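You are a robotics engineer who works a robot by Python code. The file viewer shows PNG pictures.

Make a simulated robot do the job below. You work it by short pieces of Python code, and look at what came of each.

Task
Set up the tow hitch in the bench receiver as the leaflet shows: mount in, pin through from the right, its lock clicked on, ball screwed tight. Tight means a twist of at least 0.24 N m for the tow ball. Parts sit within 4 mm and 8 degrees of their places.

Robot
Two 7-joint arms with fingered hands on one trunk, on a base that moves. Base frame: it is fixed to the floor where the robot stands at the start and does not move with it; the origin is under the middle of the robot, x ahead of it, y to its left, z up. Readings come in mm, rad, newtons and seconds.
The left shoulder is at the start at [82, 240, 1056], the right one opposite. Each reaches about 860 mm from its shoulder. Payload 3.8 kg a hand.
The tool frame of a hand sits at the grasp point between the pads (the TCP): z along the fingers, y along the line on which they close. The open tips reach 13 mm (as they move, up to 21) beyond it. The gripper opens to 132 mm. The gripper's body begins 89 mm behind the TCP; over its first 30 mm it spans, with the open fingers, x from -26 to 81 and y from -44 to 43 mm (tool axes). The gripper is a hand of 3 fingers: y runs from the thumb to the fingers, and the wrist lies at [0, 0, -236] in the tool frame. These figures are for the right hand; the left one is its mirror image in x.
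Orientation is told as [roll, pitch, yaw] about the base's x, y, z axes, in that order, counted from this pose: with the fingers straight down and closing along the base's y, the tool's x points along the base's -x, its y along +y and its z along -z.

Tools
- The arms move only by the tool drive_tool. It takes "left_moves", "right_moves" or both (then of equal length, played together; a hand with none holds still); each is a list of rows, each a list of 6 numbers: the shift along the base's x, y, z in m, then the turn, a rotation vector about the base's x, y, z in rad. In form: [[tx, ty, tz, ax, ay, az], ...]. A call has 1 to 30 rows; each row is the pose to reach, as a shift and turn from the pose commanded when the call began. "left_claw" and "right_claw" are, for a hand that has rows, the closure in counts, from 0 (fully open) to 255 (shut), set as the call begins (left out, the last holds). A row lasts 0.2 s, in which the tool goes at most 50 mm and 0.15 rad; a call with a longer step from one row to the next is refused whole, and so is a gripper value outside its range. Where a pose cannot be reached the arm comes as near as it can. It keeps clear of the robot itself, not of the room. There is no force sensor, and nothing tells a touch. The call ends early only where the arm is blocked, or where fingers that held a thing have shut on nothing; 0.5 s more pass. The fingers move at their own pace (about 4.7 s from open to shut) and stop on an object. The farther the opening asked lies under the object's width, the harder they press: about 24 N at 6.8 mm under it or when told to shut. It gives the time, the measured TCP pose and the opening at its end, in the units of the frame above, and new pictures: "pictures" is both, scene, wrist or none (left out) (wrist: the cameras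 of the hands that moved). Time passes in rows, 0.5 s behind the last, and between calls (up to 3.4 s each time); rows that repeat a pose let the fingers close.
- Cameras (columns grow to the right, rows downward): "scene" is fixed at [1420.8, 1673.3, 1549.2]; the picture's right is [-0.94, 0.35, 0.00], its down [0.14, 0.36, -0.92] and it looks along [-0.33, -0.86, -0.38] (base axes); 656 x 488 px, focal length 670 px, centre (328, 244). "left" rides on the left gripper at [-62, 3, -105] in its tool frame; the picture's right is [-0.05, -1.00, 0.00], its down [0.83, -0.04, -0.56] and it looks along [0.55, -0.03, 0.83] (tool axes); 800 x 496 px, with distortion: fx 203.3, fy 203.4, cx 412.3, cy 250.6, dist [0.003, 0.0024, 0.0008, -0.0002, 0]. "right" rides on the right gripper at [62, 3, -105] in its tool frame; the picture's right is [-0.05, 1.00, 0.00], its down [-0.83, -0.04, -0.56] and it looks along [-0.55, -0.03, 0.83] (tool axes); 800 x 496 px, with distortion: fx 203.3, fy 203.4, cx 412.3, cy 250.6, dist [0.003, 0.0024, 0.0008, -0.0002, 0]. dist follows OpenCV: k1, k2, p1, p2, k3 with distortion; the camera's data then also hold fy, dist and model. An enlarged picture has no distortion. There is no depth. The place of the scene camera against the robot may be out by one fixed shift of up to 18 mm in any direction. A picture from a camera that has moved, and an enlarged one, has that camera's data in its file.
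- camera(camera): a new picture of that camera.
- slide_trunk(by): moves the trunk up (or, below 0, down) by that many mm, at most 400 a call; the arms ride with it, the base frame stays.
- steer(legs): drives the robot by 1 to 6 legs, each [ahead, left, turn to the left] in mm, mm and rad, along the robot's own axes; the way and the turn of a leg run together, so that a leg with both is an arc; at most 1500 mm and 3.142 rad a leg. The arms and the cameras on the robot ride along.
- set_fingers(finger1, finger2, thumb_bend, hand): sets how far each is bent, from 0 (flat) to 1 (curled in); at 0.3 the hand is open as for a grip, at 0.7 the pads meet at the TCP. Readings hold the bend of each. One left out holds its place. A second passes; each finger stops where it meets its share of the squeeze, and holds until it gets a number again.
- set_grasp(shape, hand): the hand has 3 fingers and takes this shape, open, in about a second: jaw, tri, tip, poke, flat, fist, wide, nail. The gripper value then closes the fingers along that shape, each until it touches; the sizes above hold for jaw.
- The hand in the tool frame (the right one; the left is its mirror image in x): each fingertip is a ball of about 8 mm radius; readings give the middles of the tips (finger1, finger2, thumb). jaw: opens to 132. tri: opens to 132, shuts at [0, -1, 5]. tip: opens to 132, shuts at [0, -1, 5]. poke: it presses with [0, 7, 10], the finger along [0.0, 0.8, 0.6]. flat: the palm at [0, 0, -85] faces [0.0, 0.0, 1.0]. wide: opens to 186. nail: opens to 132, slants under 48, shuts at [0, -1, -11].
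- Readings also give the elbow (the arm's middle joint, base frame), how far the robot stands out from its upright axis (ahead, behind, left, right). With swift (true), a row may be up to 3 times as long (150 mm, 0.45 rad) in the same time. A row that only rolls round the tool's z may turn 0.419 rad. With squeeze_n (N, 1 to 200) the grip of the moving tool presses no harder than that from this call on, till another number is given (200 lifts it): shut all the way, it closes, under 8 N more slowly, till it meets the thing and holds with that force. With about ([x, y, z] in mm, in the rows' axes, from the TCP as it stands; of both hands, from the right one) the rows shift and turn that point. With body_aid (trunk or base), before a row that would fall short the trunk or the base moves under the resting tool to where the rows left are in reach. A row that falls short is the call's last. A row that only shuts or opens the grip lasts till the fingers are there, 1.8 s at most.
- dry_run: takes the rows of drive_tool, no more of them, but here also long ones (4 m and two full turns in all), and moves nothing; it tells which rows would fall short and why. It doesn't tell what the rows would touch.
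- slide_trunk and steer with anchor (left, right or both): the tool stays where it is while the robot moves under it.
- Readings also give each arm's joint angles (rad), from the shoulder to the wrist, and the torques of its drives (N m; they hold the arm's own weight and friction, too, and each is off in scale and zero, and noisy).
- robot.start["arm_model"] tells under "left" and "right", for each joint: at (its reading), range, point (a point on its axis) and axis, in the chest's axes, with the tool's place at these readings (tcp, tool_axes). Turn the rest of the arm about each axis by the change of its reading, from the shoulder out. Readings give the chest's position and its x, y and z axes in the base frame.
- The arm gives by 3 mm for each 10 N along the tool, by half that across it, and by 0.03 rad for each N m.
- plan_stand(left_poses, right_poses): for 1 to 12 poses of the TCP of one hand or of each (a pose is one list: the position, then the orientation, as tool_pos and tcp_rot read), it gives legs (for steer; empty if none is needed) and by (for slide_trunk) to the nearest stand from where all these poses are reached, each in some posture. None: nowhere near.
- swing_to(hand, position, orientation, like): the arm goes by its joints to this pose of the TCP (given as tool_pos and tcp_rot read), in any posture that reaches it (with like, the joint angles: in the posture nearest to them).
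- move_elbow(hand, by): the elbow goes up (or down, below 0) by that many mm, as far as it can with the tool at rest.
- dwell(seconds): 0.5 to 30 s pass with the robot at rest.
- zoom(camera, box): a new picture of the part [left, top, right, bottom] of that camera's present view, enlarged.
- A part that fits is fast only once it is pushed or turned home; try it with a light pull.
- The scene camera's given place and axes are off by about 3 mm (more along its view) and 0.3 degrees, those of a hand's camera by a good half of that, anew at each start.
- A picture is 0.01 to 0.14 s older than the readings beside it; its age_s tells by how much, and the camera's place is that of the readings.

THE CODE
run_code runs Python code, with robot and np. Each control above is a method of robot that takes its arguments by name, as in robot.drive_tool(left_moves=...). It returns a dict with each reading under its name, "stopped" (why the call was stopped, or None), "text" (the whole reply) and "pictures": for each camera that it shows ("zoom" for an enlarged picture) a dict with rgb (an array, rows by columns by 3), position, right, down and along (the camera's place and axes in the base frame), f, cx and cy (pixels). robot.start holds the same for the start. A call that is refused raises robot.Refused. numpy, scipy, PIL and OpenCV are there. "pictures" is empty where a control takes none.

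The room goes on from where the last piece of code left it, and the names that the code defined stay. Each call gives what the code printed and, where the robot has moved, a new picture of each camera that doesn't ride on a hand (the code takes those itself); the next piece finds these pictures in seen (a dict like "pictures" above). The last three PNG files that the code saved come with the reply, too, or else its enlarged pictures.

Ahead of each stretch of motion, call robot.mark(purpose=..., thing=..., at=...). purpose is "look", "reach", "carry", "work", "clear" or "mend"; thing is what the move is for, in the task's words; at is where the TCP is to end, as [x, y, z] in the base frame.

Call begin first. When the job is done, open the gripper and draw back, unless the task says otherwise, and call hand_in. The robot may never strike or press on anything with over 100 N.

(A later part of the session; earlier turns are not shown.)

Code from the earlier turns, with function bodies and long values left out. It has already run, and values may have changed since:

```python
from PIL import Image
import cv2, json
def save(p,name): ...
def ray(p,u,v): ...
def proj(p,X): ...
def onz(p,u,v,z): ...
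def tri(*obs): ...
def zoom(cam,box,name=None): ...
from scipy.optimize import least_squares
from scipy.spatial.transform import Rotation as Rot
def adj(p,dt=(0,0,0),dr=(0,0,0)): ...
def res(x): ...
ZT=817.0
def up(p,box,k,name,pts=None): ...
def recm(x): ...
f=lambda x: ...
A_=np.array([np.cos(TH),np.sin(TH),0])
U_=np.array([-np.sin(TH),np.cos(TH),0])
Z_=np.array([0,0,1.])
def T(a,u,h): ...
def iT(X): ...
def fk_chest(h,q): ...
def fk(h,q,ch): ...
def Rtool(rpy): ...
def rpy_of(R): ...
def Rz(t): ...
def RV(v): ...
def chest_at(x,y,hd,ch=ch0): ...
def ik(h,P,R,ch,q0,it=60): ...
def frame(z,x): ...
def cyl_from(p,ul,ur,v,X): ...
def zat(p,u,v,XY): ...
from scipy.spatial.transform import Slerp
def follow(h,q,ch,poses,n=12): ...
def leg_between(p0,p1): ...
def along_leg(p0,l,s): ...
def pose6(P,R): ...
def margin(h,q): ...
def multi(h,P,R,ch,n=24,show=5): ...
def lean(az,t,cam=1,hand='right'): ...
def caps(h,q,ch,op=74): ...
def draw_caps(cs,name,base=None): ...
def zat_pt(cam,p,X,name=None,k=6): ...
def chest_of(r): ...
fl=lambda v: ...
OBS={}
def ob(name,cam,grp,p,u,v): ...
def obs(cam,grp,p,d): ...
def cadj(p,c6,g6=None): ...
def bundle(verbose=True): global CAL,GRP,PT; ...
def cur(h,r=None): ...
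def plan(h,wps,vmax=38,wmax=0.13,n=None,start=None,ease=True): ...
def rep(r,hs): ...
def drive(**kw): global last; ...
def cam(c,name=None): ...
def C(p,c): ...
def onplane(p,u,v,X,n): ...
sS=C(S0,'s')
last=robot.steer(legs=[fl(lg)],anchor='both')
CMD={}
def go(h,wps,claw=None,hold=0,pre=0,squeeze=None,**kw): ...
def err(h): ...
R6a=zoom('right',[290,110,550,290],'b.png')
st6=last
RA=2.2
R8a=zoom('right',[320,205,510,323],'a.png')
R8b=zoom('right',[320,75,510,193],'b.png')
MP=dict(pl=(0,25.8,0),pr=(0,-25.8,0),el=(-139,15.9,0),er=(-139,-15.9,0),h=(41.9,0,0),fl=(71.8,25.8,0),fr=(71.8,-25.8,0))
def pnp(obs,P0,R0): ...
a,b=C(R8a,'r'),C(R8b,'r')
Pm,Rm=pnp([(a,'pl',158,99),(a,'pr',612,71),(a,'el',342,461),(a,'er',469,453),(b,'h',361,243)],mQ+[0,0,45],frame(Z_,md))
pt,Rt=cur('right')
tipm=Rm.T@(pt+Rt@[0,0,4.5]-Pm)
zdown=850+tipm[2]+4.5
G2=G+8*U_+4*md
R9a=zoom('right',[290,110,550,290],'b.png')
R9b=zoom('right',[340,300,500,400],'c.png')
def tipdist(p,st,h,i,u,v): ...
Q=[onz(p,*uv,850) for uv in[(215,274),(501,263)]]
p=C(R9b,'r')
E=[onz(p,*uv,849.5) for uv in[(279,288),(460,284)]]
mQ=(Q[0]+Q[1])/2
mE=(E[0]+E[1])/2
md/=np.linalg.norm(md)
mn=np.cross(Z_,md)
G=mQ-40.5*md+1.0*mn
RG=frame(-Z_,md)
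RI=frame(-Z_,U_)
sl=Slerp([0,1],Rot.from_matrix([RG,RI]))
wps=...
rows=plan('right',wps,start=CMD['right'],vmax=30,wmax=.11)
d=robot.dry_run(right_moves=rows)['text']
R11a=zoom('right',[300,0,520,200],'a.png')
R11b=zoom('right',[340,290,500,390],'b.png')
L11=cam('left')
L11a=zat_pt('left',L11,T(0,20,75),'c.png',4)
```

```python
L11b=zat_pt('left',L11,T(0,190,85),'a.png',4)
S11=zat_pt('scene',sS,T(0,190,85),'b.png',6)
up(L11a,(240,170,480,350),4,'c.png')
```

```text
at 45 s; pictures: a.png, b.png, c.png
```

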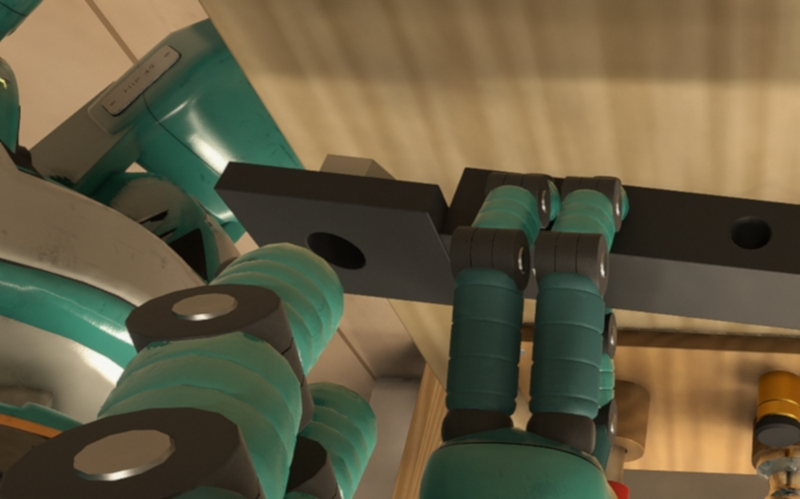

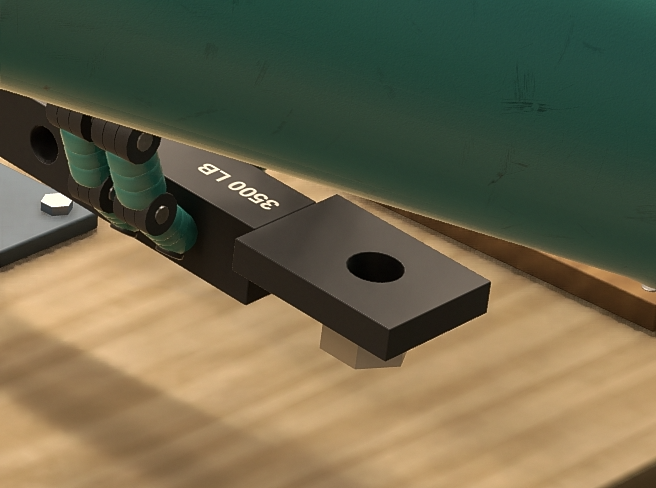

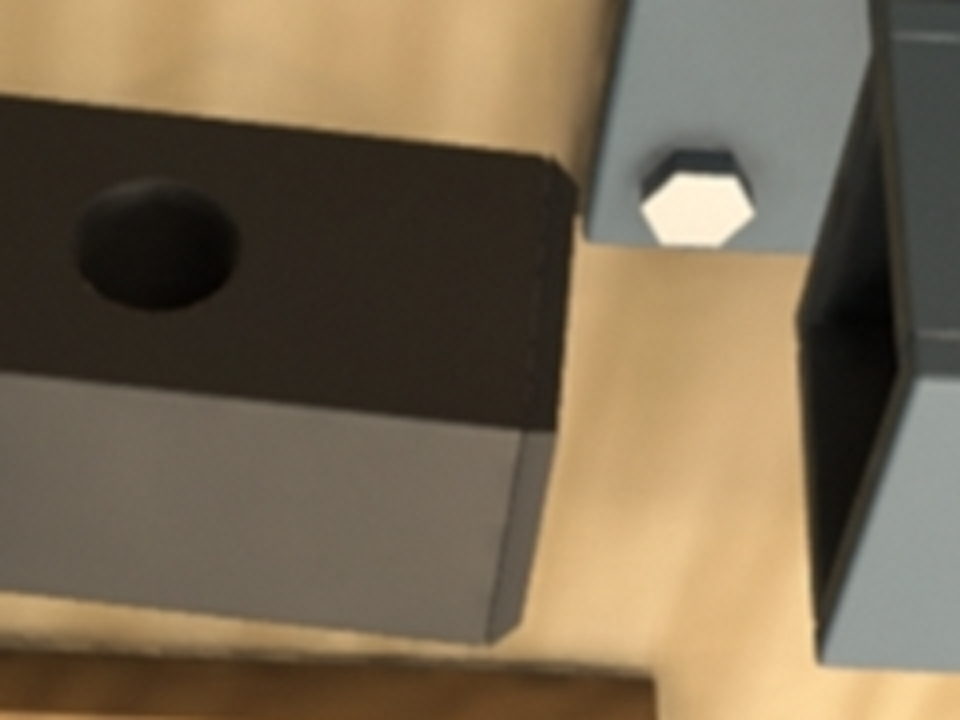

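```python
obs('r','r11',R11b,dict(b_mf=(177,49),b_pf=(611,35),b_mb=(228,293),b_pb=(579,283),t_mf_top=(285,412),t_pf_top=(526,404),n_el=(295,329),n_er=(496,321)))
obs('r','r11',R11a,dict(n_pl=(257,423),n_pr=(538,408),n_h=(381,104)))
obs('l','l11',L11a,dict(b_pf=(464,12),b_mf=(414,221.5),b_pb=(767,25),t_pf_top=(468,264),t_mf_top=(444,335),t_pf_bot=(463,171),t_pb_top=(752,278),t_mb_top=(693,348),t_pb_bot=(727,184),hole_p=(622,223),n_er=(370,277),n_el=(361.5,330.5),n_ph=(278.7,230.7),trayc3=(404,354),lock=(306,432)))
obs('l','l11',L11b,dict(n_fr=(213,188),n_pr=(428,211),n_h=(336,250)))
obs('s','s0',S11,dict(n_fr=(389,331),n_pr=(234,238),n_pl=(335,195),n_h=(375,267),n_ph=(44,145),b_mf=(57,200)))
bundle()
def CG(p,c,g): return cadj(p,CAL[c],GRP.get(g))
o=[(CG(p,c,g),{'ph':(-105.3,-15.9,-15.9)}.get(k[2:],k[2:]),u,v) for k in OBS if k.startswith('n_') for c,g,p,u,v in OBS[k]]
o+=[(CG(L11a,'l','l11'),(-139,-15.9,-31.75),376.7,208.8),(CG(L11b,'l','l11'),(0,-15.9,-31.75),466,167),(C(S11,'s'),(0,-15.9,-31.75),246,305),(C(S11,'s'),'fl',491,283)]
Pm,Rm=pnp(o,T(0,170,93),frame(Z_,U_))
MT=np.stack([A_,U_,Z_])
print('plate',iT(Pm+Rm@[0,0,-15.9]),'nose',iT(Pm+Rm@[-139,0,-15.9]),'rot',np.degrees(MT@Rot.from_matrix(Rm@frame(Z_,U_).T).as_rotvec()))
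```

```text
cost 44.91092585947379 130
s [-10.186  -8.077  13.674] [-2.86   0.83   1.127]
r [-0.023 -0.682 -0.649] [ 0.98   0.885 -1.872]
l [-1.43  -0.464 -1.094] [ 2.137 -1.476  0.084]
l0 [0.009 0.211 0.   ] [ 0.443 -0.002  0.114]
l11 [ 0.228 -0.424 -0.094] [-0.613 -0.006  0.87 ]
l2 [-0.138  0.362  0.09 ] [ 0.389 -0.401 -0.993]
r0 [0.213 0.091 0.119] [ 0.19  -0.213  0.5  ]
r1 [-0.644 -0.015  0.081] [-0.364  0.519 -0.316]
r11 [ 0.184 -0.009 -0.293] [ 0.567 -0.057 -0.301]
r2 [ 0.048 -0.188  0.079] [-0.167  0.141  0.444]
tabR       [650.7 -60.9 817.2] [-355.2 -345.7    0.2] [0.2, 0.2]
m_end_a    [604.5 150.7 848.5] [-328.5 -130.8   31.5] [1.8, 1.8, 0.2]
m_end_b    [604.3 182.5 849.1] [-318.2 -100.8   32.1] [1.1, 0.8, 0.5]
m_pl_a     [816.  148.5 850.4] [-129.7 -203.1   33.4] [0.4, 0.2, 0.5]
m_pl_c     [744.1 145.4 849.9] [-198.6 -182.2   32.9] [1.0, 0.6, 0.5, 0.6]
m_pl_d     [742.4 196.9 849.8] [-183.1 -133.    32.8] [0.4, 1.3, 0.6, 0.1]
m_hole     [785.  172.5 850.4] [-151.  -170.2   33.4] [0.6, 0.4, 0.2, 0.2]
pin        [617.  449.3 926.4] [-217.5  146.7  109.4] [0.5, 1.1, 1.5, 0.4]
screw      [500.4 466.5 830.3] [-321.8  201.7   13.3] [1.0, 0.2, 0.7, 0.8, 1.0]
trayc      [487.6 472.  829.1] [-332.   211.    12.1] [0.8, 1.2, 1.0, 0.9]
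tabL       [444.9 517.6 817.9] [-357.2  268.3    0.9] [0.6, 0.3]
b_pf       [920.8 406.5 831.4] [54.8  5.4 14.4] [2.4, 2.3, 0.9, 1.8, 0.9]
b_mf       [821.5 371.4 830.8] [-50.5   5.2  13.8] [0.7, 1.7, 1.2, 0.8, 0.3, 0.4]
b_pb       [956.3 306.9 830.7] [  55.2 -100.3   13.7] [0.7, 0.6, 0.5, 1.3]
t_pf_top   [892.3 393.3 914.6] [23.5  2.4 97.6] [2.4, 0.2, 1.3, 0.6, 1.0]
t_mf_top   [852.2 379.  914.8] [-19.    2.2  97.8] [0.9, 0.8, 0.3, 0.3, 1.0]
t_pf_bot   [892.3 392.6 872.6] [23.3  1.7 55.6] [0.1, 0.6, 1.5, 1.5]
t_mf_bot   [853.1 378.7 873.9] [-18.3   1.6  56.9] [3.7, 3.6]
t_pb_top   [924.8 303.5 915.7] [ 24.4 -93.1  98.7] [0.4, 0.6, 0.4]
t_mb_top   [884.2 288.2 915.1] [-19.  -94.   98.1] [1.4, 0.9, 0.3, 0.4]
t_pb_bot   [923.9 302.1 872.5] [ 23.1 -94.1  55.5] [1.2, 1.0, 0.4]
hole_p     [910.3 341.2 893.5] [ 23.2 -52.7  76.5] [0.8, 0.8, 0.3]
b_mb       [856.6 271.4 830.8] [ -50.6 -100.7   13.8] [0.5, 0.6, 0.4]
m_pl_b     [813.6 200.1 850.5] [-114.9 -153.6   33.5] [0.7, 0.8]
screw2     [641.6 516.2 830.8] [-172.1  201.6   13.8] [0.6, 0.8, 0.6]
lock       [672.9 363.4 868.4] [-193.3   47.1   51.4] [1.4, 1.0, 1.2, 1.0]
ball       [624.9 335.8 903.9] [-247.8   37.    86.9] [1.1, 0.9]
trayc2     [647.5 528.6 830.1] [-162.4  211.3   13.1] [1.2, 1.2, 0.9]
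trayc3     [719.9 321.9 829.3] [-162.8   -7.6   12.3] [0.6, 0.6, 0.5, 0.2]
n_el       [846.  410.3 917.5] [-14.5  33.8 100.5] [0.2, 0.6]
n_er       [875.6 421.4 917.4] [ 17.1  34.4 100.4] [0.1, 0.2]
n_pl       [790.4 536.4 905.6] [-25.1 171.2  88.6] [0.4, 0.9]
n_pr       [839.  553.7 905.7] [ 26.6 171.4  88.7] [0.4, 0.7, 0.9]
n_h        [800.9 584.3 902.7] [  0.8 213.   85.7] [0.3, 0.5, 0.6]
n_ph       [864.7 451.  898.9] [16.6 66.  81.9] [0.2, 0.2]
n_fr       [815.  620.9 899.7] [ 26.2 242.8  82.7] [0.7, 0.7]
res [-1.2  1.4  2.6  0.5 -1.4  1.6  4.4 -0.8 -0.3 -0.4  1.3 -1.1  0.1 -0.5  0.1  0.3  0.6  1.4 -1.  -2.4  0.   0.   0.2  0.8  2.2 -1.4 -1.8  1.1 -1.1 -0.9  0.7
 -0.3  3.6 -2.9 -2.  -2.8 -0.2  2.9  0.5 -1.4]
plate [  0.589 170.179  73.018] nose [ 0.931 31.632 84.226] rot [-4.626  0.708  0.113]
at 45 s; pictures: none, as the robot has not moved
```

```python
RA,RU,RH=2.3,2.1,76.6
U2=Rz(np.radians(.2))@U_;A2=Rz(np.radians(.2))@A_
Rm=RV(np.radians(-0.4)*U_+np.radians(-.1)*A_)@Rm
def carry_to(h,Pobj,Robj,Pnew,Rnew):
    dR=Rnew@Robj.T;p,R=cur(h);pn=Pnew+dR@(p-Pobj)
    return CMD[h][0]+(pn-p),dR@CMD[h][1]
nose=T(1.1,32.0,84.4)
Rgoal=frame(Z_,U2)
Pc,Rc=carry_to('right',nose,Rm,T(RA,RU+7,RH),Rgoal);print(iT(Pc))
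go('right',[(Pc,Rc)],vmax=14,wmax=.04)
R12=cam('right');R12b=zoom('right',[340,290,500,390],'b.png')
L12=cam('left');L12a=zat_pt('left',L11,T(0,20,75),'c.png',4)
def overlay(p,segs,name,k=1):
    im=cv2.resize(p['rgb'],None,fx=k,fy=k,interpolation=cv2.INTER_CUBIC)
    for s_ in segs:
        uv=((proj(p,s_)+.5)*k-.5)*16;cv2.polylines(im,[uv.round().astype(np.int32)],False,(0,255,0),1,cv2.LINE_AA,4)
    Image.fromarray(im).save(name)
def boxsegs(c,ax,ey,ez,l0,l1,w):
    S=[[c+l*ax+sy*w*ey+sz*w*ez for l in(l0,l1)] for sy in(-1,1) for sz in(-1,1)]
    return S+[[c+l*ax+sy*w*ey+sz*w*ez for sy,sz in[(-1,-1),(-1,1),(1,1),(1,-1),(-1,-1)]] for l in(l0,l1)]
sg=boxsegs(T(RA,RU,RH),U2,A2,Z_,7,146,15.9)+boxsegs(T(RA,RU,RH),U2,A2,Z_,0,-96,21.2)
overlay(CG(R12b,'r','r11'),sg,'b.png');overlay(CG(L12a,'l','l11'),sg,'c.png')
```

```text
[  3.212 104.925  83.247]
t 47.2 stopped None
right [837.7 483.5 898.3] T [  2.  105.6  81.3] [0.005, 0.088, -1.228] w 24.5 [0.62, 0.62, 0.63] [[12.0, 20.3, 5.2], [-12.2, 20.9, 4.8], [-0.6, -22.2, 4.2]]
   q [2.14, 0.826, -1.325, 1.84, 1.84, -1.532, 0.321] tau [18.52, 6.88, 10.4, -2.09, 0.88, 0.23, 0.08] elbow [-292.   16.  313.]
   ["right joints allow a turn about the tool's z of: [2.793, -3.316]", 'robot x, y, heading: [552.7, 808.5, -0.822]', 'chest position: [581.1, 777.4, 1062.1]']
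   measured-commanded (a,u,h): [-1.2  0.7 -1.9] mrad [5.5 0.3 2.2]
at 47 s; pictures: scene, b.png, c.png
```

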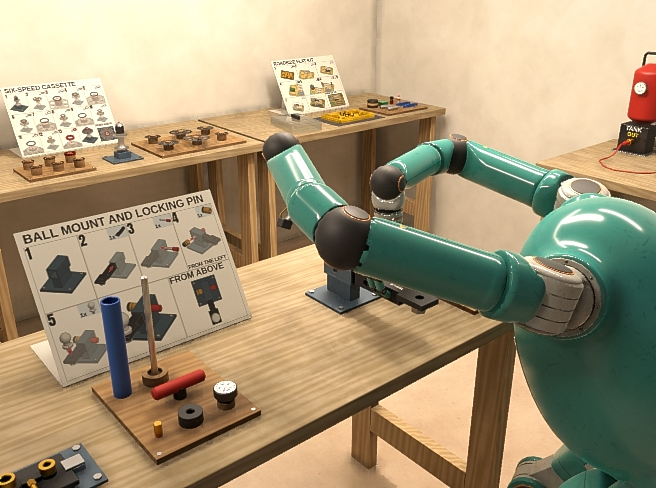

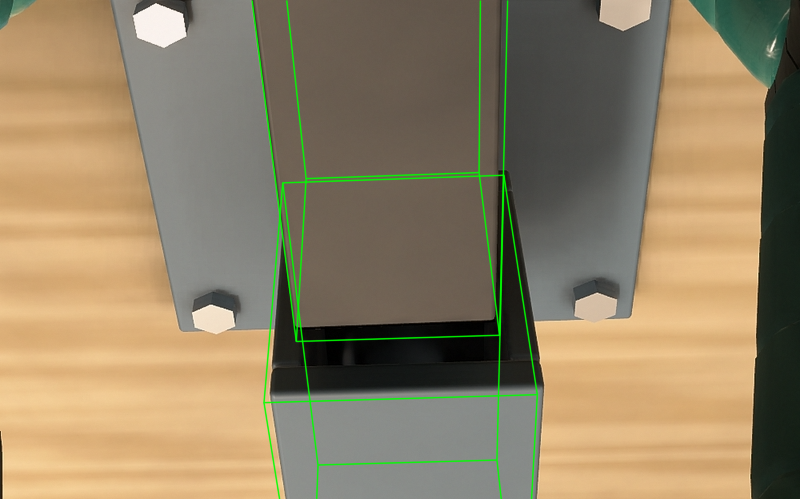

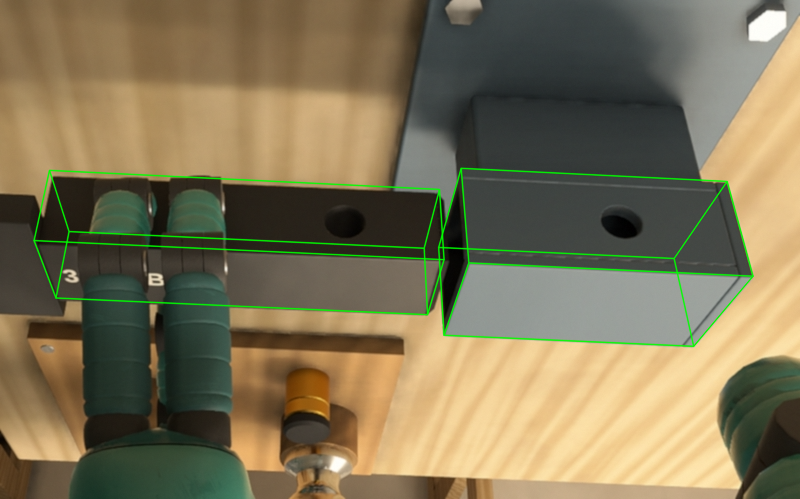

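```python
nose=T(RA-1.6,RU+7,RH-1.1);Rm=RV(np.radians(0.9)*A_)@Rgoal
Pc,Rc=carry_to('right',nose,Rm,T(RA,RU+4,RH),Rgoal)
robot.mark(purpose='carry',thing='mount',at=fl(Pc-78*U2))
go('right',[(Pc,Rc),(Pc-10*U2,Rc),(Pc-38*U2,Rc)],vmax=6,wmax=.02)
R13=cam('right');R13b=zoom('right',[320,260,520,390],'b.png')
L13=cam('left');L13a=zat_pt('left',L11,T(0,20,75),'c.png',4)
sg=boxsegs(T(RA,RU,RH),U2,A2,Z_,0,105,15.9)
overlay(CG(R13b,'r','r11'),sg,'b.png');overlay(CG(L13a,'l','l11'),sg,'c.png')
```

```text
t 49.2 stopped None
right [852.2 444.6 900.2] T [ 2.8 64.1 83.2] [0.008, 0.074, -1.231] w 24.5 [0.62, 0.62, 0.63] [[12.0, 20.3, 5.2], [-12.2, 20.9, 4.8], [-0.8, -21.8, 5.8]]
   q [2.122, 0.834, -1.325, 1.726, 1.817, -1.562, 0.199] tau [19.06, 6.38, 10.48, -2.19, 0.85, 0.12, 0.05] elbow [-293.   15.  308.]
   ["right joints allow a turn about the tool's z of: [3.491, -3.142]", 'robot x, y, heading: [552.7, 808.5, -0.822]', 'chest position: [581.2, 777.4, 1062.1]']
   measured-commanded (a,u,h): [-2.2  0.1  0.4] mrad [ 7.2 -2.7 -1. ]
at 49 s; pictures: scene, b.png, c.png
```

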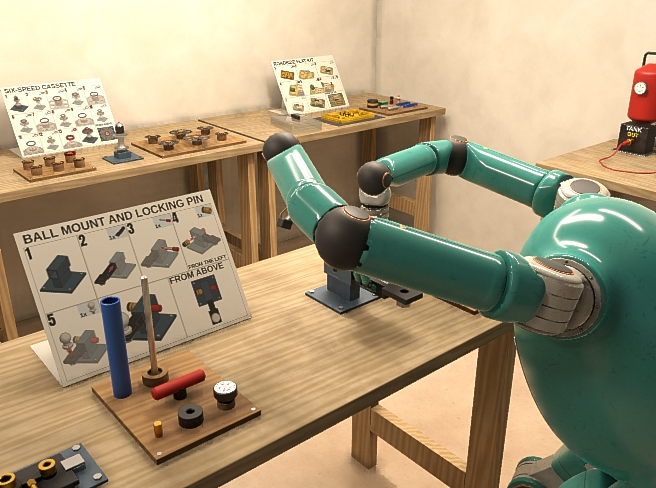

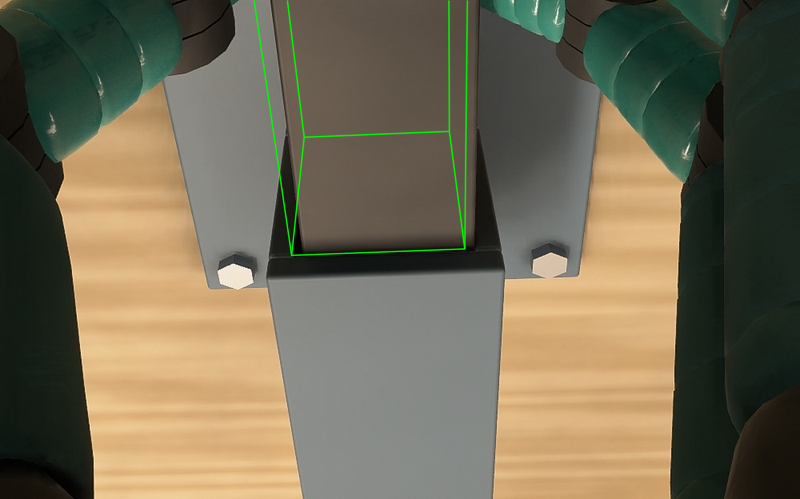

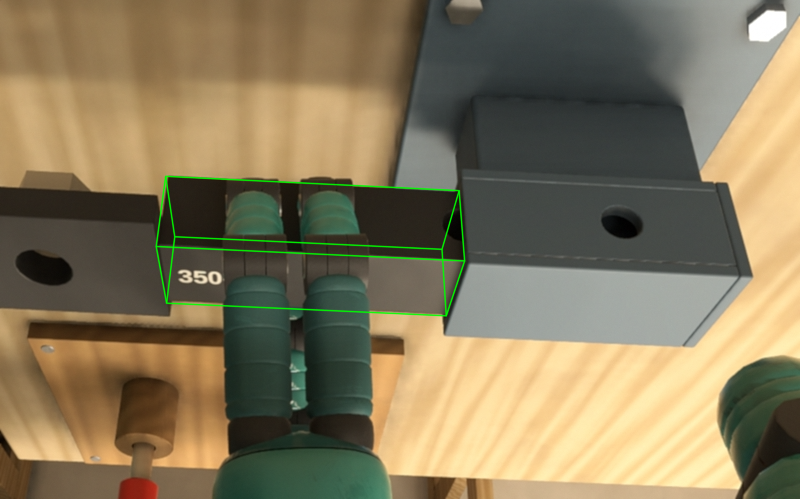

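```python
Pc,Rc=CMD['right']
go('right',[(Pc-39.5*U2-1.0*A_-0.8*Z_,Rc)],vmax=9)
assert iT(cur('right')[0])[1]<28
drive(right_moves=[[0.]*6],right_claw=175)
R14=cam('right','a.png');R14b=zoom('right',[290,130,550,300],'b.png')
L14=cam('left');L14a=zat_pt('left',L11,T(0,20,75),'c.png',4)
```

```text
t 50.7 stopped None
right [865.7 408.3 899.1] T [ 3.4 25.4 82.1] [0.0, 0.07, -1.228] w 24.8 [0.62, 0.62, 0.63] [[12.0, 20.3, 5.2], [-12.2, 20.9, 4.8], [-0.8, -21.8, 5.8]]
   q [2.124, 0.841, -1.339, 1.606, 1.812, -1.585, 0.072] tau [20.93, 6.62, 10.17, -2.03, 0.74, -0.28, 0.16] elbow [-297.   14.  306.]
   ["right joints allow a turn about the tool's z of: [2.967, -2.967]", 'robot x, y, heading: [552.7, 808.5, -0.822]', 'chest position: [581.1, 776.4, 1060.2]']
   measured-commanded (a,u,h): [-0.7  0.9  0.1] mrad [3.2 5.3 2.5]
t 51.9 stopped None
right [865.2 408.7 899.1] T [ 3.1 25.9 82.1] [0.005, 0.067, -1.228] w 40.9 [0.58, 0.57, 0.57] [[11.7, 28.4, 5.1], [-11.5, 29.0, 6.2], [-0.2, -30.6, 3.7]]
   q [2.121, 0.843, -1.337, 1.607, 1.808, -1.583, 0.073] tau [14.96, 4.29, 5.96, -1.68, 0.62, -0.04, 0.05] elbow [-298.   15.  308.]
   ["right joints allow a turn about the tool's z of: [2.967, -2.967]", 'robot x, y, heading: [552.7, 808.5, -0.822]', 'chest position: [581.2, 777.4, 1060.7]']
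at 52 s; pictures: scene, a.png, b.png, c.png
```

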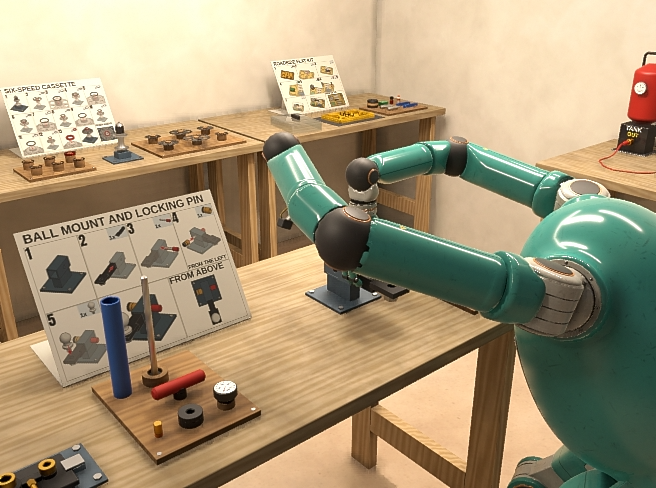

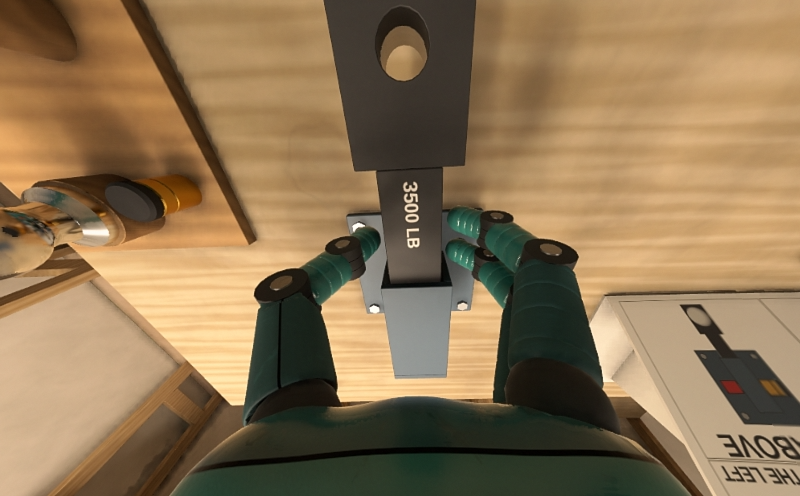

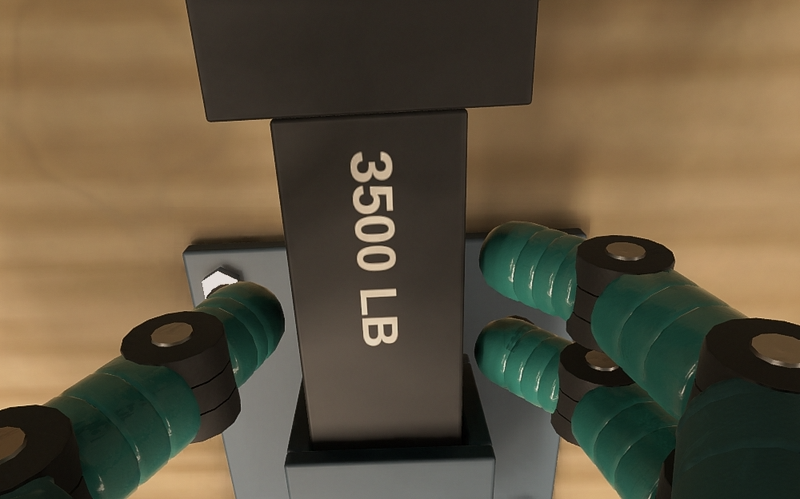

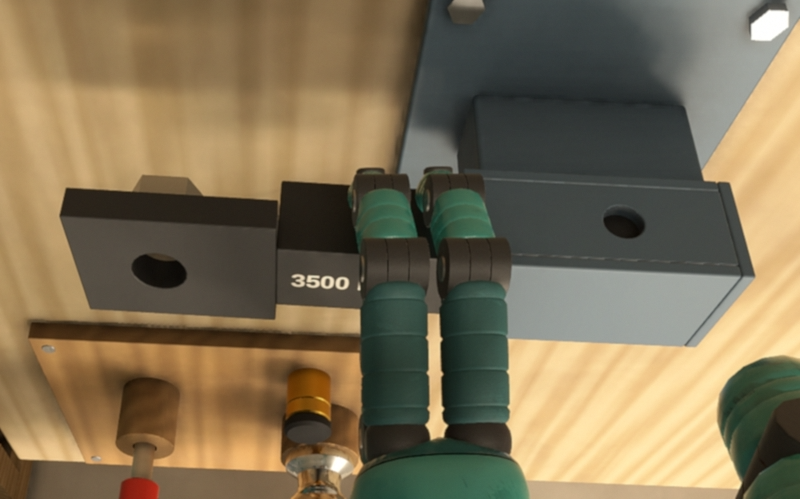

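```python
def resect(p,c,d,sp=1.0,sr=.003):
    q=C(p,c)
    f=lambda x:np.concatenate([proj(adj(q,x[:3],x[3:]),PT[k] if isinstance(k,str) else k)[0]-uv for k,uv in d.items()]+[x[:3]/sp,x[3:]/sr])
    s=least_squares(f,np.zeros(6),x_scale=[1,1,1,.003,.003,.003]);print('resect',s.x[:3].round(2),(s.x[3:]*1000).round(1),'res',s.fun[:-6].round(1));return s.x
g=resect(L14a,'l',dict(b_pf=(465,11),b_pb=(769,24),t_pb_top=(754,277),t_mb_top=(695,347),t_pb_bot=(729,183),hole_p=(624,222),screw2=(48,349)))
p=adj(C(L14a,'l'),g[:3],g[3:]);e=iT(onplane(p,282,181,T(RA+15.9,0,0),A_));print(e,iT(onz(p,160,270,ZT+92)))
remain=e[1]-52.6;print('remain',remain)
Pc,Rc=CMD['right'];Rc=RV(.03*A_)@frame(-Z_,U2)
Pg=T(3.3,e[1]-25.5,81)
robot.mark(purpose='work',thing='mount',at=fl(Pg-remain*U2))
go('right',[(Pg,Rc)],vmax=12,ease=False)
drive(right_moves=[[0.]*6],right_claw=255)
go('right',[(Pg-(remain+3.5)*U2+1.0*Z_,Rc)],vmax=6)
R15=cam('right','a.png');R15b=zoom('right',[290,130,550,300],'b.png')
L15=cam('left');L15a=zat_pt('left',L11,T(0,20,75),'c.png',4)
```

```text
resect [ 0.3  -0.65 -0.37] [-1.4 -0.4 -0.6] res [ 0.6 -0.4 -0.3  0.9  0.4 -0.4  0.3  0.3 -0.4 -0.4 -0.3 -0.1 -0.1 -0.1]
[18.2   66.121 60.509] [  4.869 107.785  92.   ]
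remain 13.520925382537179
t 53.4 stopped None
right [858.8 423.9 898.7] T [ 2.1 42.4 81.7] [-0.001, 0.037, -1.229] w 41.1 [0.57, 0.57, 0.57] [[11.7, 28.4, 5.1], [-11.5, 29.0, 6.2], [-0.2, -30.6, 3.7]]
   q [2.121, 0.836, -1.354, 1.677, 1.782, -1.559, 0.145] tau [14.66, 4.34, 6.0, -1.53, 0.59, -0.02, 0.04] elbow [-299.   16.  313.]
   ["right joints allow a turn about the tool's z of: [2.967, -3.142]", 'robot x, y, heading: [552.7, 808.5, -0.822]', 'chest position: [580.3, 780.1, 1066.0]']
   measured-commanded (a,u,h): [-1.2  1.8  0.7] mrad [ 7.   1.1 -0.3]
t 54.8 stopped None
right [858.7 423.9 898.2] T [ 2.  42.4 81.2] [0.0, 0.036, -1.226] w 27.5 [0.62, 0.62, 0.61] [[12.2, 21.2, 4.8], [-12.4, 21.4, 4.6], [0.2, -22.5, 4.2]]
   q [2.121, 0.836, -1.354, 1.679, 1.782, -1.559, 0.145] tau [14.27, 5.55, 6.47, -1.17, 0.45, 0.1, 0.06] elbow [-299.   16.  313.]
   ["right joints allow a turn about the tool's z of: [2.967, -3.142]", 'robot x, y, heading: [552.7, 808.5, -0.822]', 'chest position: [580.3, 780.1, 1066.0]']
t 56.1 stopped None
right [862.9 408.6 898.3] T [ 0.9 26.6 81.3] [-0.001, 0.038, -1.225] w 27.3 [0.62, 0.62, 0.61] [[12.2, 21.2, 4.8], [-12.4, 21.4, 4.6], [0.2, -22.5, 4.2]]
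   q [2.114, 0.836, -1.353, 1.627, 1.78, -1.569, 0.091] tau [15.7, 6.11, 6.75, -3.03, -0.51, -0.03, 0.04] elbow [-296.   16.  310.]
   ["right joints allow a turn about the tool's z of: [2.967, -2.967]", 'robot x, y, heading: [552.7, 808.4, -0.822]', 'chest position: [580.2, 780.2, 1066.0]']
   measured-commanded (a,u,h): [-2.5  3.  -0.7] mrad [8.  1.1 3.7]
at 56 s; pictures: scene, a.png, b.png, c.png
```

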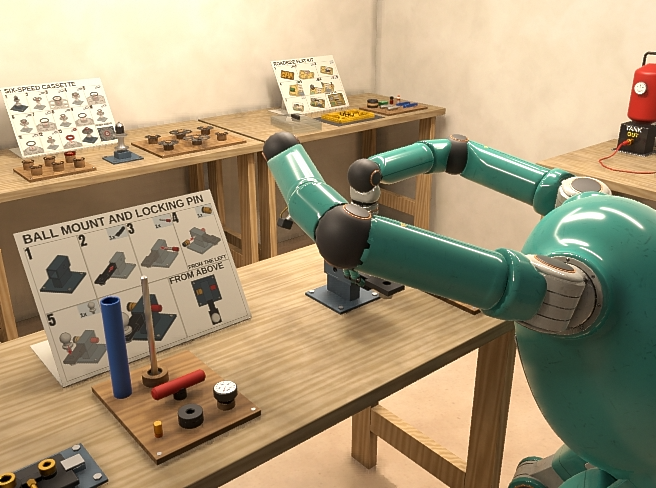

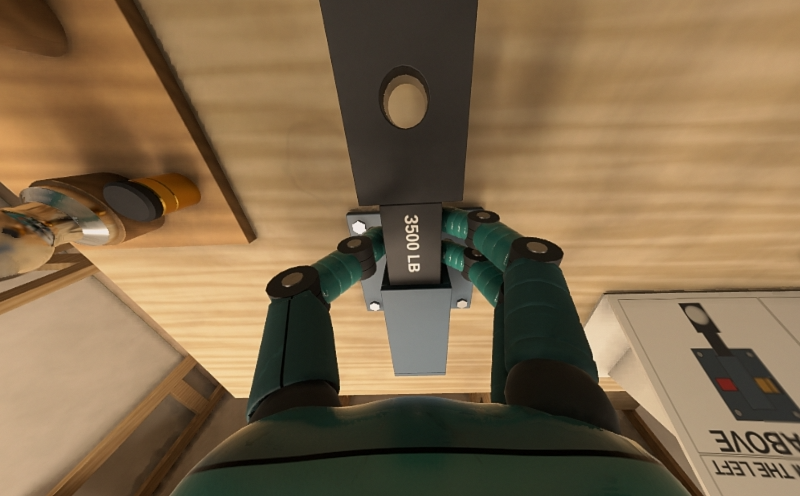

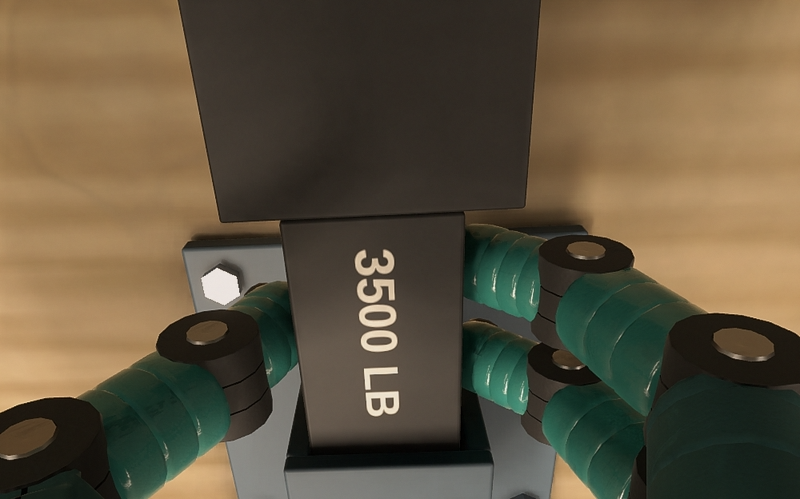

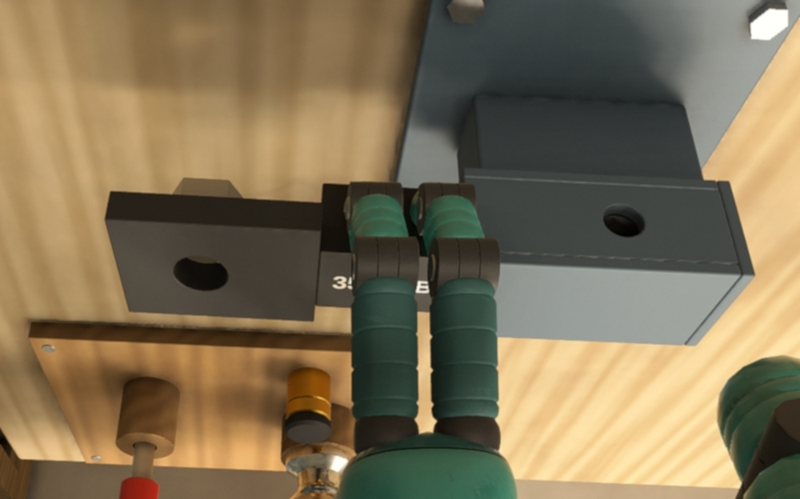

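```python
g=resect(L15a,'l',dict(b_pf=(465,10),b_pb=(769,22.5),t_pb_top=(754,275),t_mb_top=(695,346),t_pb_bot=(729,181),hole_p=(624,220.5),screw2=(48,348)))
p=adj(C(L15a,'l'),g[:3],g[3:]);e=iT(onplane(p,323,183,T(RA+15.9,0,0),A_));print(e,iT(onz(p,201,273,ZT+92)));gL=g
def bright(p,box,k,name,gam=.5):
    l,t,r_,b=box;im=cv2.resize(p['rgb'][t:b,l:r_],None,fx=k,fy=k,interpolation=cv2.INTER_CUBIC).astype(float)
    im=np.clip(im/np.percentile(im,98),0,1)**gam*255;Image.fromarray(im.astype(np.uint8)).save(name)
zs=[zat_pt('left',L15,PT['hole_p'],None,12) for i in range(4)];z=dict(zs[0]);z['rgb']=np.mean([q['rgb'] for q in zs],0).astype(np.float32)
bright(z,(250,130,550,370),3,'a.png',.7)
```

```text
resect [ 0.66 -1.01 -0.15] [-1.1  0.7 -0.8] res [ 0.9 -0.6 -0.6  1.   0.5 -0.1  0.4 -0.4 -0.5  0.  -0.  -0.1 -0.5  0.3]
[18.2   51.637 61.01 ] [ 3.726 93.676 92.   ]
at 56 s; pictures: a.png
```

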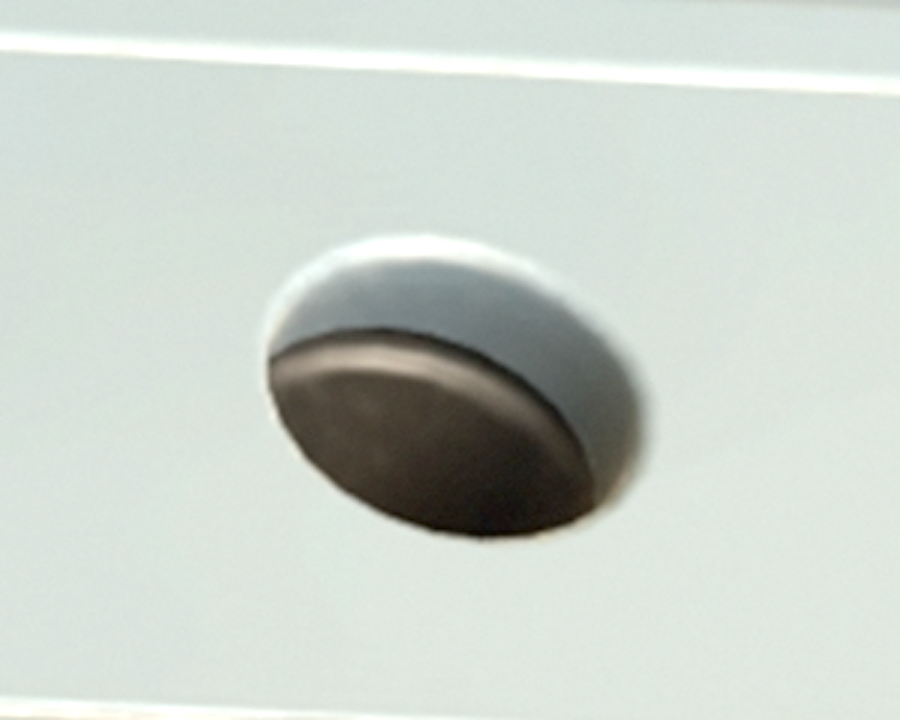

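```python
def circ(c,n,r_,k=48):
    n=np.array(n,float);e1=np.cross(n,[.3,.2,.9]);e1/=np.linalg.norm(e1);e2=np.cross(n,e1)
    return [c+r_*(np.cos(t)*e1+np.sin(t)*e2) for t in np.linspace(0,2*np.pi,k)]
p=adj(C(zs[0],'l'),gL[:3],gL[3:])
def fitcirc(p,pts,X,n):
    P=np.array([iT(onplane(p,(u+.5)/3-.5+250,(v+.5)/3-.5+130,X,n))[1:] for u,v in pts]);return P
outer=fitcirc(p,[(263,340),(300,275),(420,235),(540,272),(625,355),(650,430),(600,505),(490,541),(380,510),(300,440)],T(23.4,0,0),A_)
inner=fitcirc(p,[(275,358),(320,335),(390,327),(470,348),(540,395),(585,450),(595,490)],T(19.0,0,0),A_)
mh=fitcirc(p,[(285,385),(330,368),(390,364),(460,382),(520,418),(565,470),(578,510)],T(18.0,0,0),A_)
for P in(outer,inner,mh):
    s=least_squares(lambda x:np.linalg.norm(P-x[:2],axis=1)-x[2],[-52,76,7]);s2_=least_squares(lambda x:np.linalg.norm(P-x[:2],axis=1)-7.2,[-52,76]);print(s.x,s2_.x)
```

```text
[-52.547  76.449   7.408] [-52.549  76.459]
[-52.59   76.694   7.125] [-52.545  76.781]
[-52.676  77.238   6.767] [-52.419  77.72 ]
at 56 s; pictures: none, as the robot has not moved
```

```python
pinxy=iT(PT['pin']);RP=lean(0,25)
GP=T(pinxy[0],pinxy[1],97)-RP@[0,1.0,4.7]
Pc,Rc=CMD['right']
robot.mark(purpose='clear',thing='mount',at=fl(Pc+50*Z_))
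drive(right_moves=[[0.]*6],right_claw=165)
sl=Slerp([0,1],Rot.from_matrix([Rc,RP]))
wps=[(Pc+45*Z_+4*U_,Rc),(T(-100,95,175),sl(.6).as_matrix()),(GP-RP[:,2]*48,RP)]
rows=plan('right',wps,start=CMD['right']);print(len(rows));d=robot.dry_run(right_moves=rows+plan('right',[(GP,RP)],start=CMD['right'])[-1:]+plan('right',[(GP+80*Z_,RP)],start=CMD['right'])[-1:])['text'];print(d)
if d.startswith('every'):
    robot.mark(purpose='reach',thing='pin',at=fl(GP))
    go('right',wps,claw=158)
    R16=cam('right','a.png');st16=last;R16b=zoom('right',[290,110,550,290],'b.png')
    L16=cam('left');L16a=zat_pt('left',L11,T(0,20,75),'c.png',4)
```

```text
t 57.2 stopped None
right [865.2 406.8 899. ] T [ 2.5 24.2 82. ] [-0.003, 0.036, -1.229] w 45.5 [0.56, 0.56, 0.56] [[12.2, 30.3, 4.8], [-11.9, 30.3, 5.0], [-0.3, -31.8, 4.5]]
   q [2.115, 0.836, -1.353, 1.621, 1.778, -1.571, 0.089] tau [14.74, 4.49, 5.68, -1.26, 0.53, 0.08, 0.12] elbow [-296.   17.  314.]
   ["right joints allow a turn about the tool's z of: [2.967, -2.967]", 'robot x, y, heading: [552.7, 808.5, -0.822]', 'chest position: [580.2, 780.1, 1066.0]']
16
every row is in reach
right fingertips at the last pose, as now bent (base frame): [[636.0, 425.0, 988.0], [616.0, 417.0, 999.0], [605.0, 480.0, 995.0]]
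t 60.8 stopped None
right [636.  457.5 962.9] T [-196.9  148.1  145.9] [-0.001, -0.44, -2.797] w 49.5 [0.55, 0.55, 0.55] [[11.7, 32.9, 4.7], [-11.5, 33.6, 5.5], [-0.3, -33.3, 3.3]]
   q [2.478, 1.11, -1.576, 2.253, 2.183, -1.754, 1.995] tau [9.25, 2.71, 4.37, -2.77, 0.69, -0.42, 0.04] elbow [-374.   49.  410.]
   ["right joints allow a turn about the tool's z of: [1.222, -5.061]", 'robot x, y, heading: [552.7, 808.5, -0.822]', 'chest position: [580.1, 778.5, 1064.6]']
   measured-commanded (a,u,h): [-1.7  0.5  1.1] mrad [0.9 3.7 5.6]
at 61 s; pictures: scene, a.png, b.png, c.png
```

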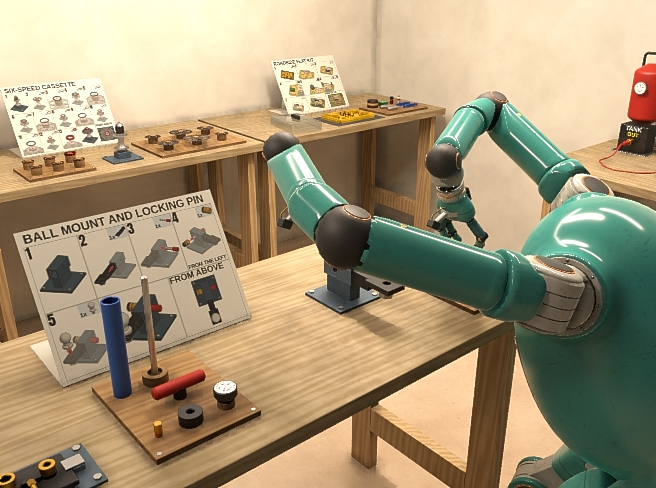

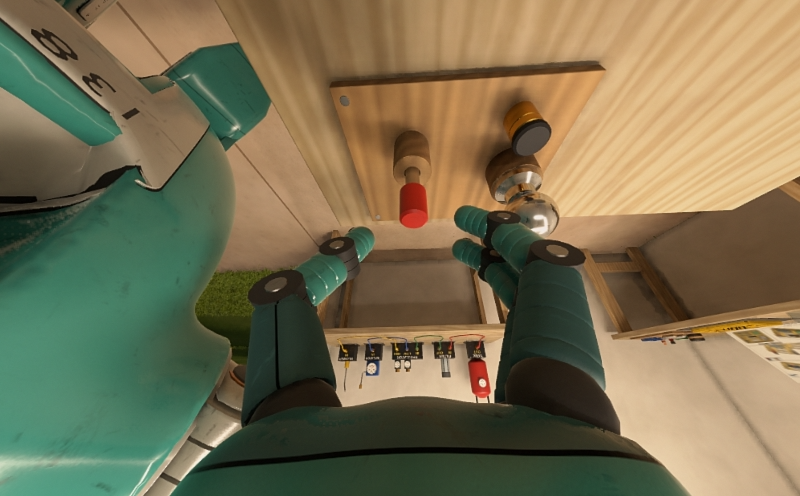

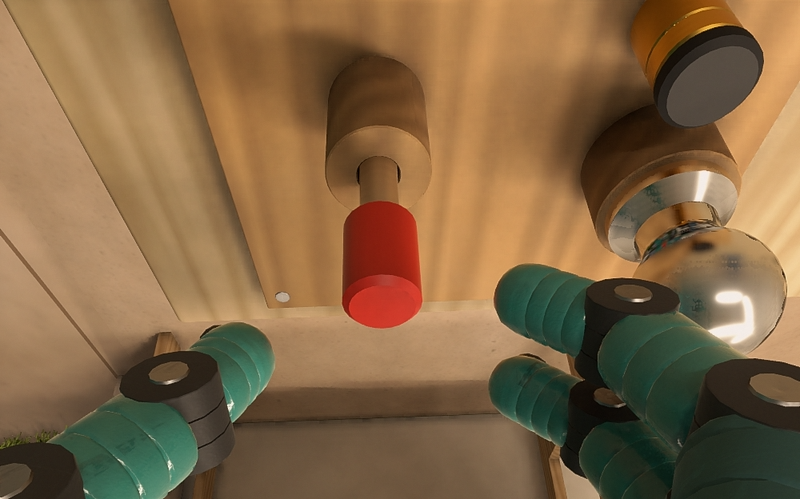

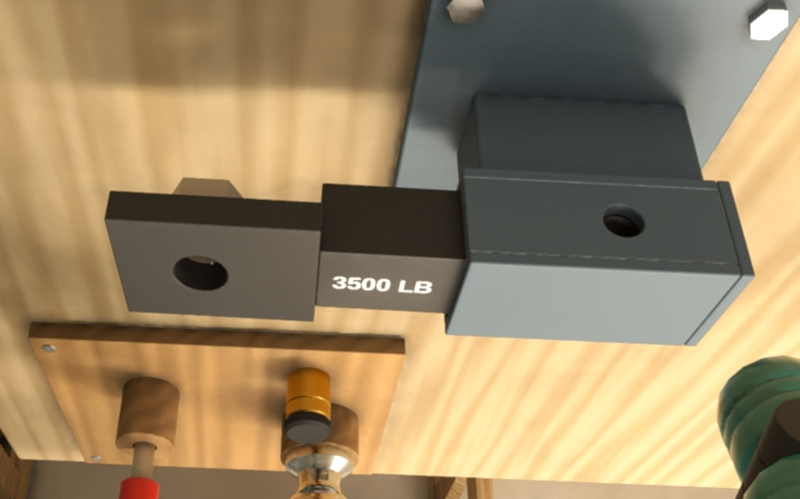

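```python
p=C(R16b,'r');print(proj(p,[PT['pin'],PT['lock'],PT['ball'],PT['screw']]))
X=iT(onz(p,383,307,PT['pin'][2]));print(X,iT(PT['pin']),iT(onz(p,713,85,PT['lock'][2])),iT(PT['lock']))
print([tipdist(p,st16,'right',*x) for x in[(2,275,356),(0,494,296),(1,488,385)]])
assert np.linalg.norm(X-pinxy)<3
GP=T((pinxy[0]+X[0])/2+1.0,(pinxy[1]+X[1])/2,96.5)-RP@[0,0.8,4.7]
go('right',[(GP,RP)],claw=172,vmax=22)
R17=cam('right');R17b=zoom('right',[290,110,550,290],'b.png');st17=last
L17=cam('left');L17a=zat_pt('left',L11,GP,'c.png',8)
```

```text
[[382.539 299.059]
 [715.81   77.89 ]
 [704.873 293.461]
 [280.845 292.249]]
[-220.951  146.627  109.358] [-217.49   146.65   109.358] [-195.422   46.916   51.36 ] [-193.308   47.105   51.36 ]
[array([ 0.7, 10.4,  2.9]), array([ 0.8, -7.4,  1.8]), array([ 0.8, -7.9,  2.1])]
Traceback (most recent call last):
  File "code46", line 5, in <module>
    assert np.linalg.norm(X-pinxy)<3
           ^^^^^^^^^^^^^^^^^^^^^^^^^
AssertionError
at 61 s; pictures: none, as the robot has not moved
```

```python
R16c=zoom('right',[310,40,630,240],'a.png')
up(R16b,(320,180,450,340),5,'b.png')
```

```text
at 61 s; pictures: a.png, b.png
```

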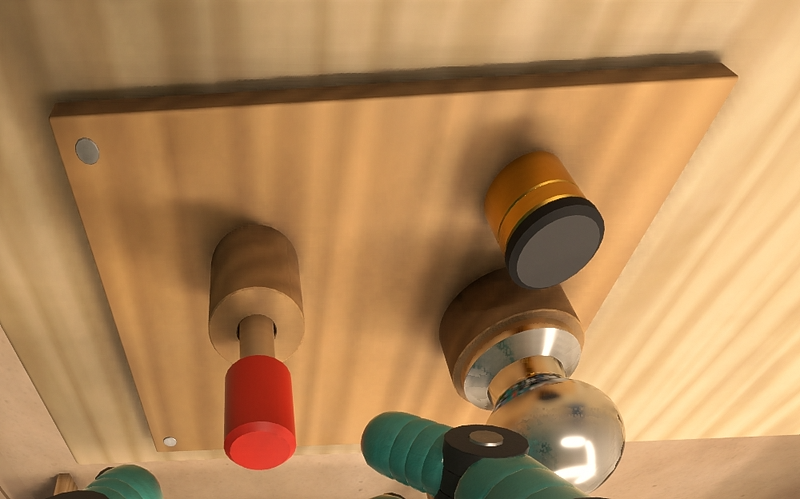

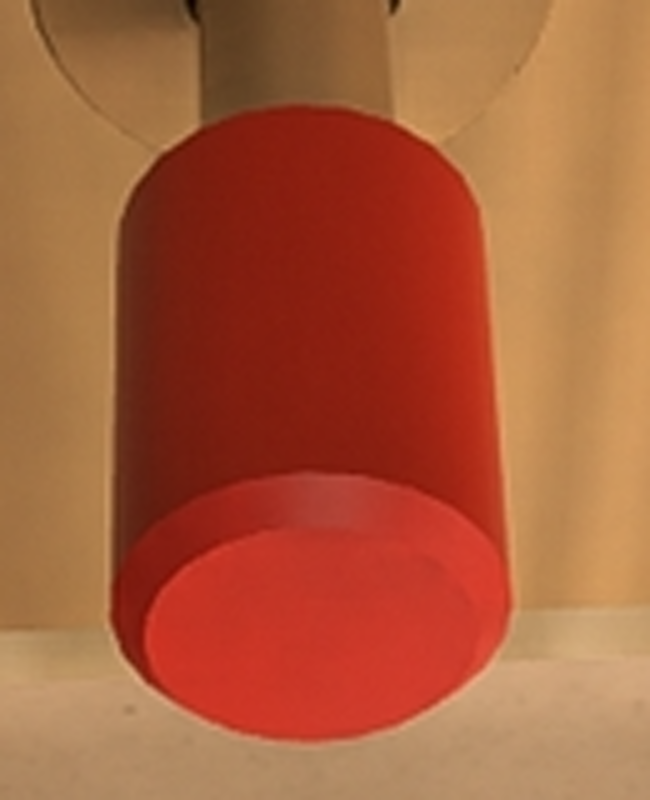

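```python
obs('r','r16',R16c,dict(screw2=(87.5,151.5),screw=(169.5,441),trayc2=(50,118),trayc3=(738,76),trayc=(157,451),tabL=(77,462),lock=(558,250.5)))
obs('r','r16',R16b,dict(pin=(382.3,307.5)))
def bundle(verbose=True,gp=.8,gr=.0015):
    global CAL,GRP,PT
    names=[k for k,v in OBS.items() if len(v)>1];grps=sorted({o[1] for v in OBS.values() for o in v if o[0]!='s'})
    views={}
    for i,k in enumerate(names):
        for c,g,p,u,v in OBS[k]: views.setdefault(id(p),[c,g,p,[],[]]);views[id(p)][3].append(i);views[id(p)][4].append([u,v])
    n0=18+6*len(grps)
    def unpack(x): return {c:x[6*i:6*i+6] for i,c in enumerate('srl')},{g:x[18+6*i:24+6*i] for i,g in enumerate(grps)},x[n0:].reshape(-1,3)
    def res(x):
        C_,G_,P=unpack(x)
        out=[((proj(cadj(p,C_[c],G_.get(g)),P[I])-uv)/1.0).ravel() for c,g,p,I,uv in views.values()]
        out+=[C_['s']/[10,10,10,.004,.004,.004],C_['r']/[1.6,1.6,2,.003,.003,.003],C_['l']/[1.6,1.6,2,.003,.003,.003]]+[G_[g]/([gp]*3+[gr]*3) for g in grps]
        return np.concatenate(out)
    x0=np.concatenate([np.zeros(n0)]+[tri(*[o[2:] for o in OBS[k]])[0] for k in names])
    s=least_squares(res,x0,x_scale='jac',loss='soft_l1',f_scale=2);CAL,GRP,P=unpack(s.x);PT=dict(zip(names,P))
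    print('cost',s.cost,len(s.fun)-len(x0))
    for d in(CAL,GRP):
        for k,v in d.items(): print(k,v[:3],v[3:]*1000)
    for k in names:
        if verbose is True or (verbose and k in verbose): print(f'{k:10s}',PT[k].round(1),iT(PT[k]).round(1),[float(np.linalg.norm(proj(cadj(p,CAL[c],GRP.get(g)),PT[k])[0]-[u,v]).round(1)) for c,g,p,u,v in OBS[k]])
KEY=['pin','lock','ball','hole_p','t_pf_top','t_mf_top','t_pb_top','t_mb_top','screw','screw2','b_pf','b_mf','b_pb','b_mb','trayc3']
bundle(KEY)
print(iT(onz(C(R16b,'r'),382.3,307.5,PT['pin'][2])))
```

```text
cost 69.8392119100829 146
s [-9.583 -8.457 11.174] [-2.552  0.602  0.547]
r [-0.563 -0.428 -1.97 ] [ 0.735  1.864 -2.272]
l [-1.596  0.405 -1.493] [ 1.618 -1.59  -0.154]
l0 [-0.048  0.319  0.288] [ 0.55   0.044 -0.385]
l11 [ 0.258 -0.425 -0.212] [-0.492  0.19   0.869]
l2 [-0.236  0.488  0.141] [ 0.582 -0.612 -0.581]
r0 [0.416 0.068 0.054] [-0.452  0.053  1.006]
r1 [-1.319 -0.044  0.045] [-0.246 -0.081  0.169]
r11 [ 0.234 -0.138 -0.614] [ 0.763  0.079 -0.722]
r16 [1.147 0.301 0.08 ] [-0.349 -0.424 -0.481]
r2 [-0.582 -0.481  0.16 ] [-0.246  0.632  0.939]
pin        [616.  449.3 927.5] [-218.4  147.   110.5] [1.0, 1.0, 1.0, 0.5, 0.9]
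screw      [499.6 466.6 831.3] [-322.5  202.    14.3] [1.1, 0.2, 0.9, 1.0, 1.3, 0.5]
b_pf       [920.4 406.6 832.2] [54.5  5.6 15.2] [2.5, 2.4, 0.7, 1.7, 0.9]
b_mf       [821.  371.4 831.5] [-51.    5.5  14.5] [0.6, 1.6, 1.1, 0.7, 0.3, 0.5]
b_pb       [956.  307.  831.5] [  55.  -100.2   14.5] [0.7, 0.6, 0.5, 1.2]
t_pf_top   [891.9 393.3 915.5] [23.2  2.6 98.5] [2.4, 0.2, 1.4, 0.6, 0.9]
t_mf_top   [851.8 379.  915.6] [-19.4   2.4  98.6] [0.9, 0.8, 0.3, 0.3, 1.1]
t_pb_top   [924.6 303.6 916.6] [ 24.2 -92.9  99.6] [0.4, 0.6, 0.4]
t_mb_top   [883.9 288.2 916. ] [-19.3 -94.   99. ] [1.3, 0.8, 0.4, 0.4]
hole_p     [910.  341.2 894.3] [ 22.9 -52.6  77.3] [0.8, 0.7, 0.3]
b_mb       [856.2 271.6 831.7] [ -50.9 -100.4   14.7] [0.3, 0.5, 0.3]
screw2     [640.5 516.2 831.6] [-173.2  202.    14.6] [1.0, 1.1, 0.2, 0.8]
lock       [672.6 363.5 869.3] [-193.6   47.3   52.3] [1.8, 0.7, 1.4, 0.9, 1.0]
ball       [624.2 335.6 904.8] [-248.5   37.1   87.8] [1.1, 0.9]
trayc3     [719.4 322.  830.1] [-163.2   -7.4   13.1] [0.5, 1.0, 0.2, 0.4, 0.7]
[-219.959  147.2    110.454]
at 61 s; pictures: none, as the robot has not moved
```

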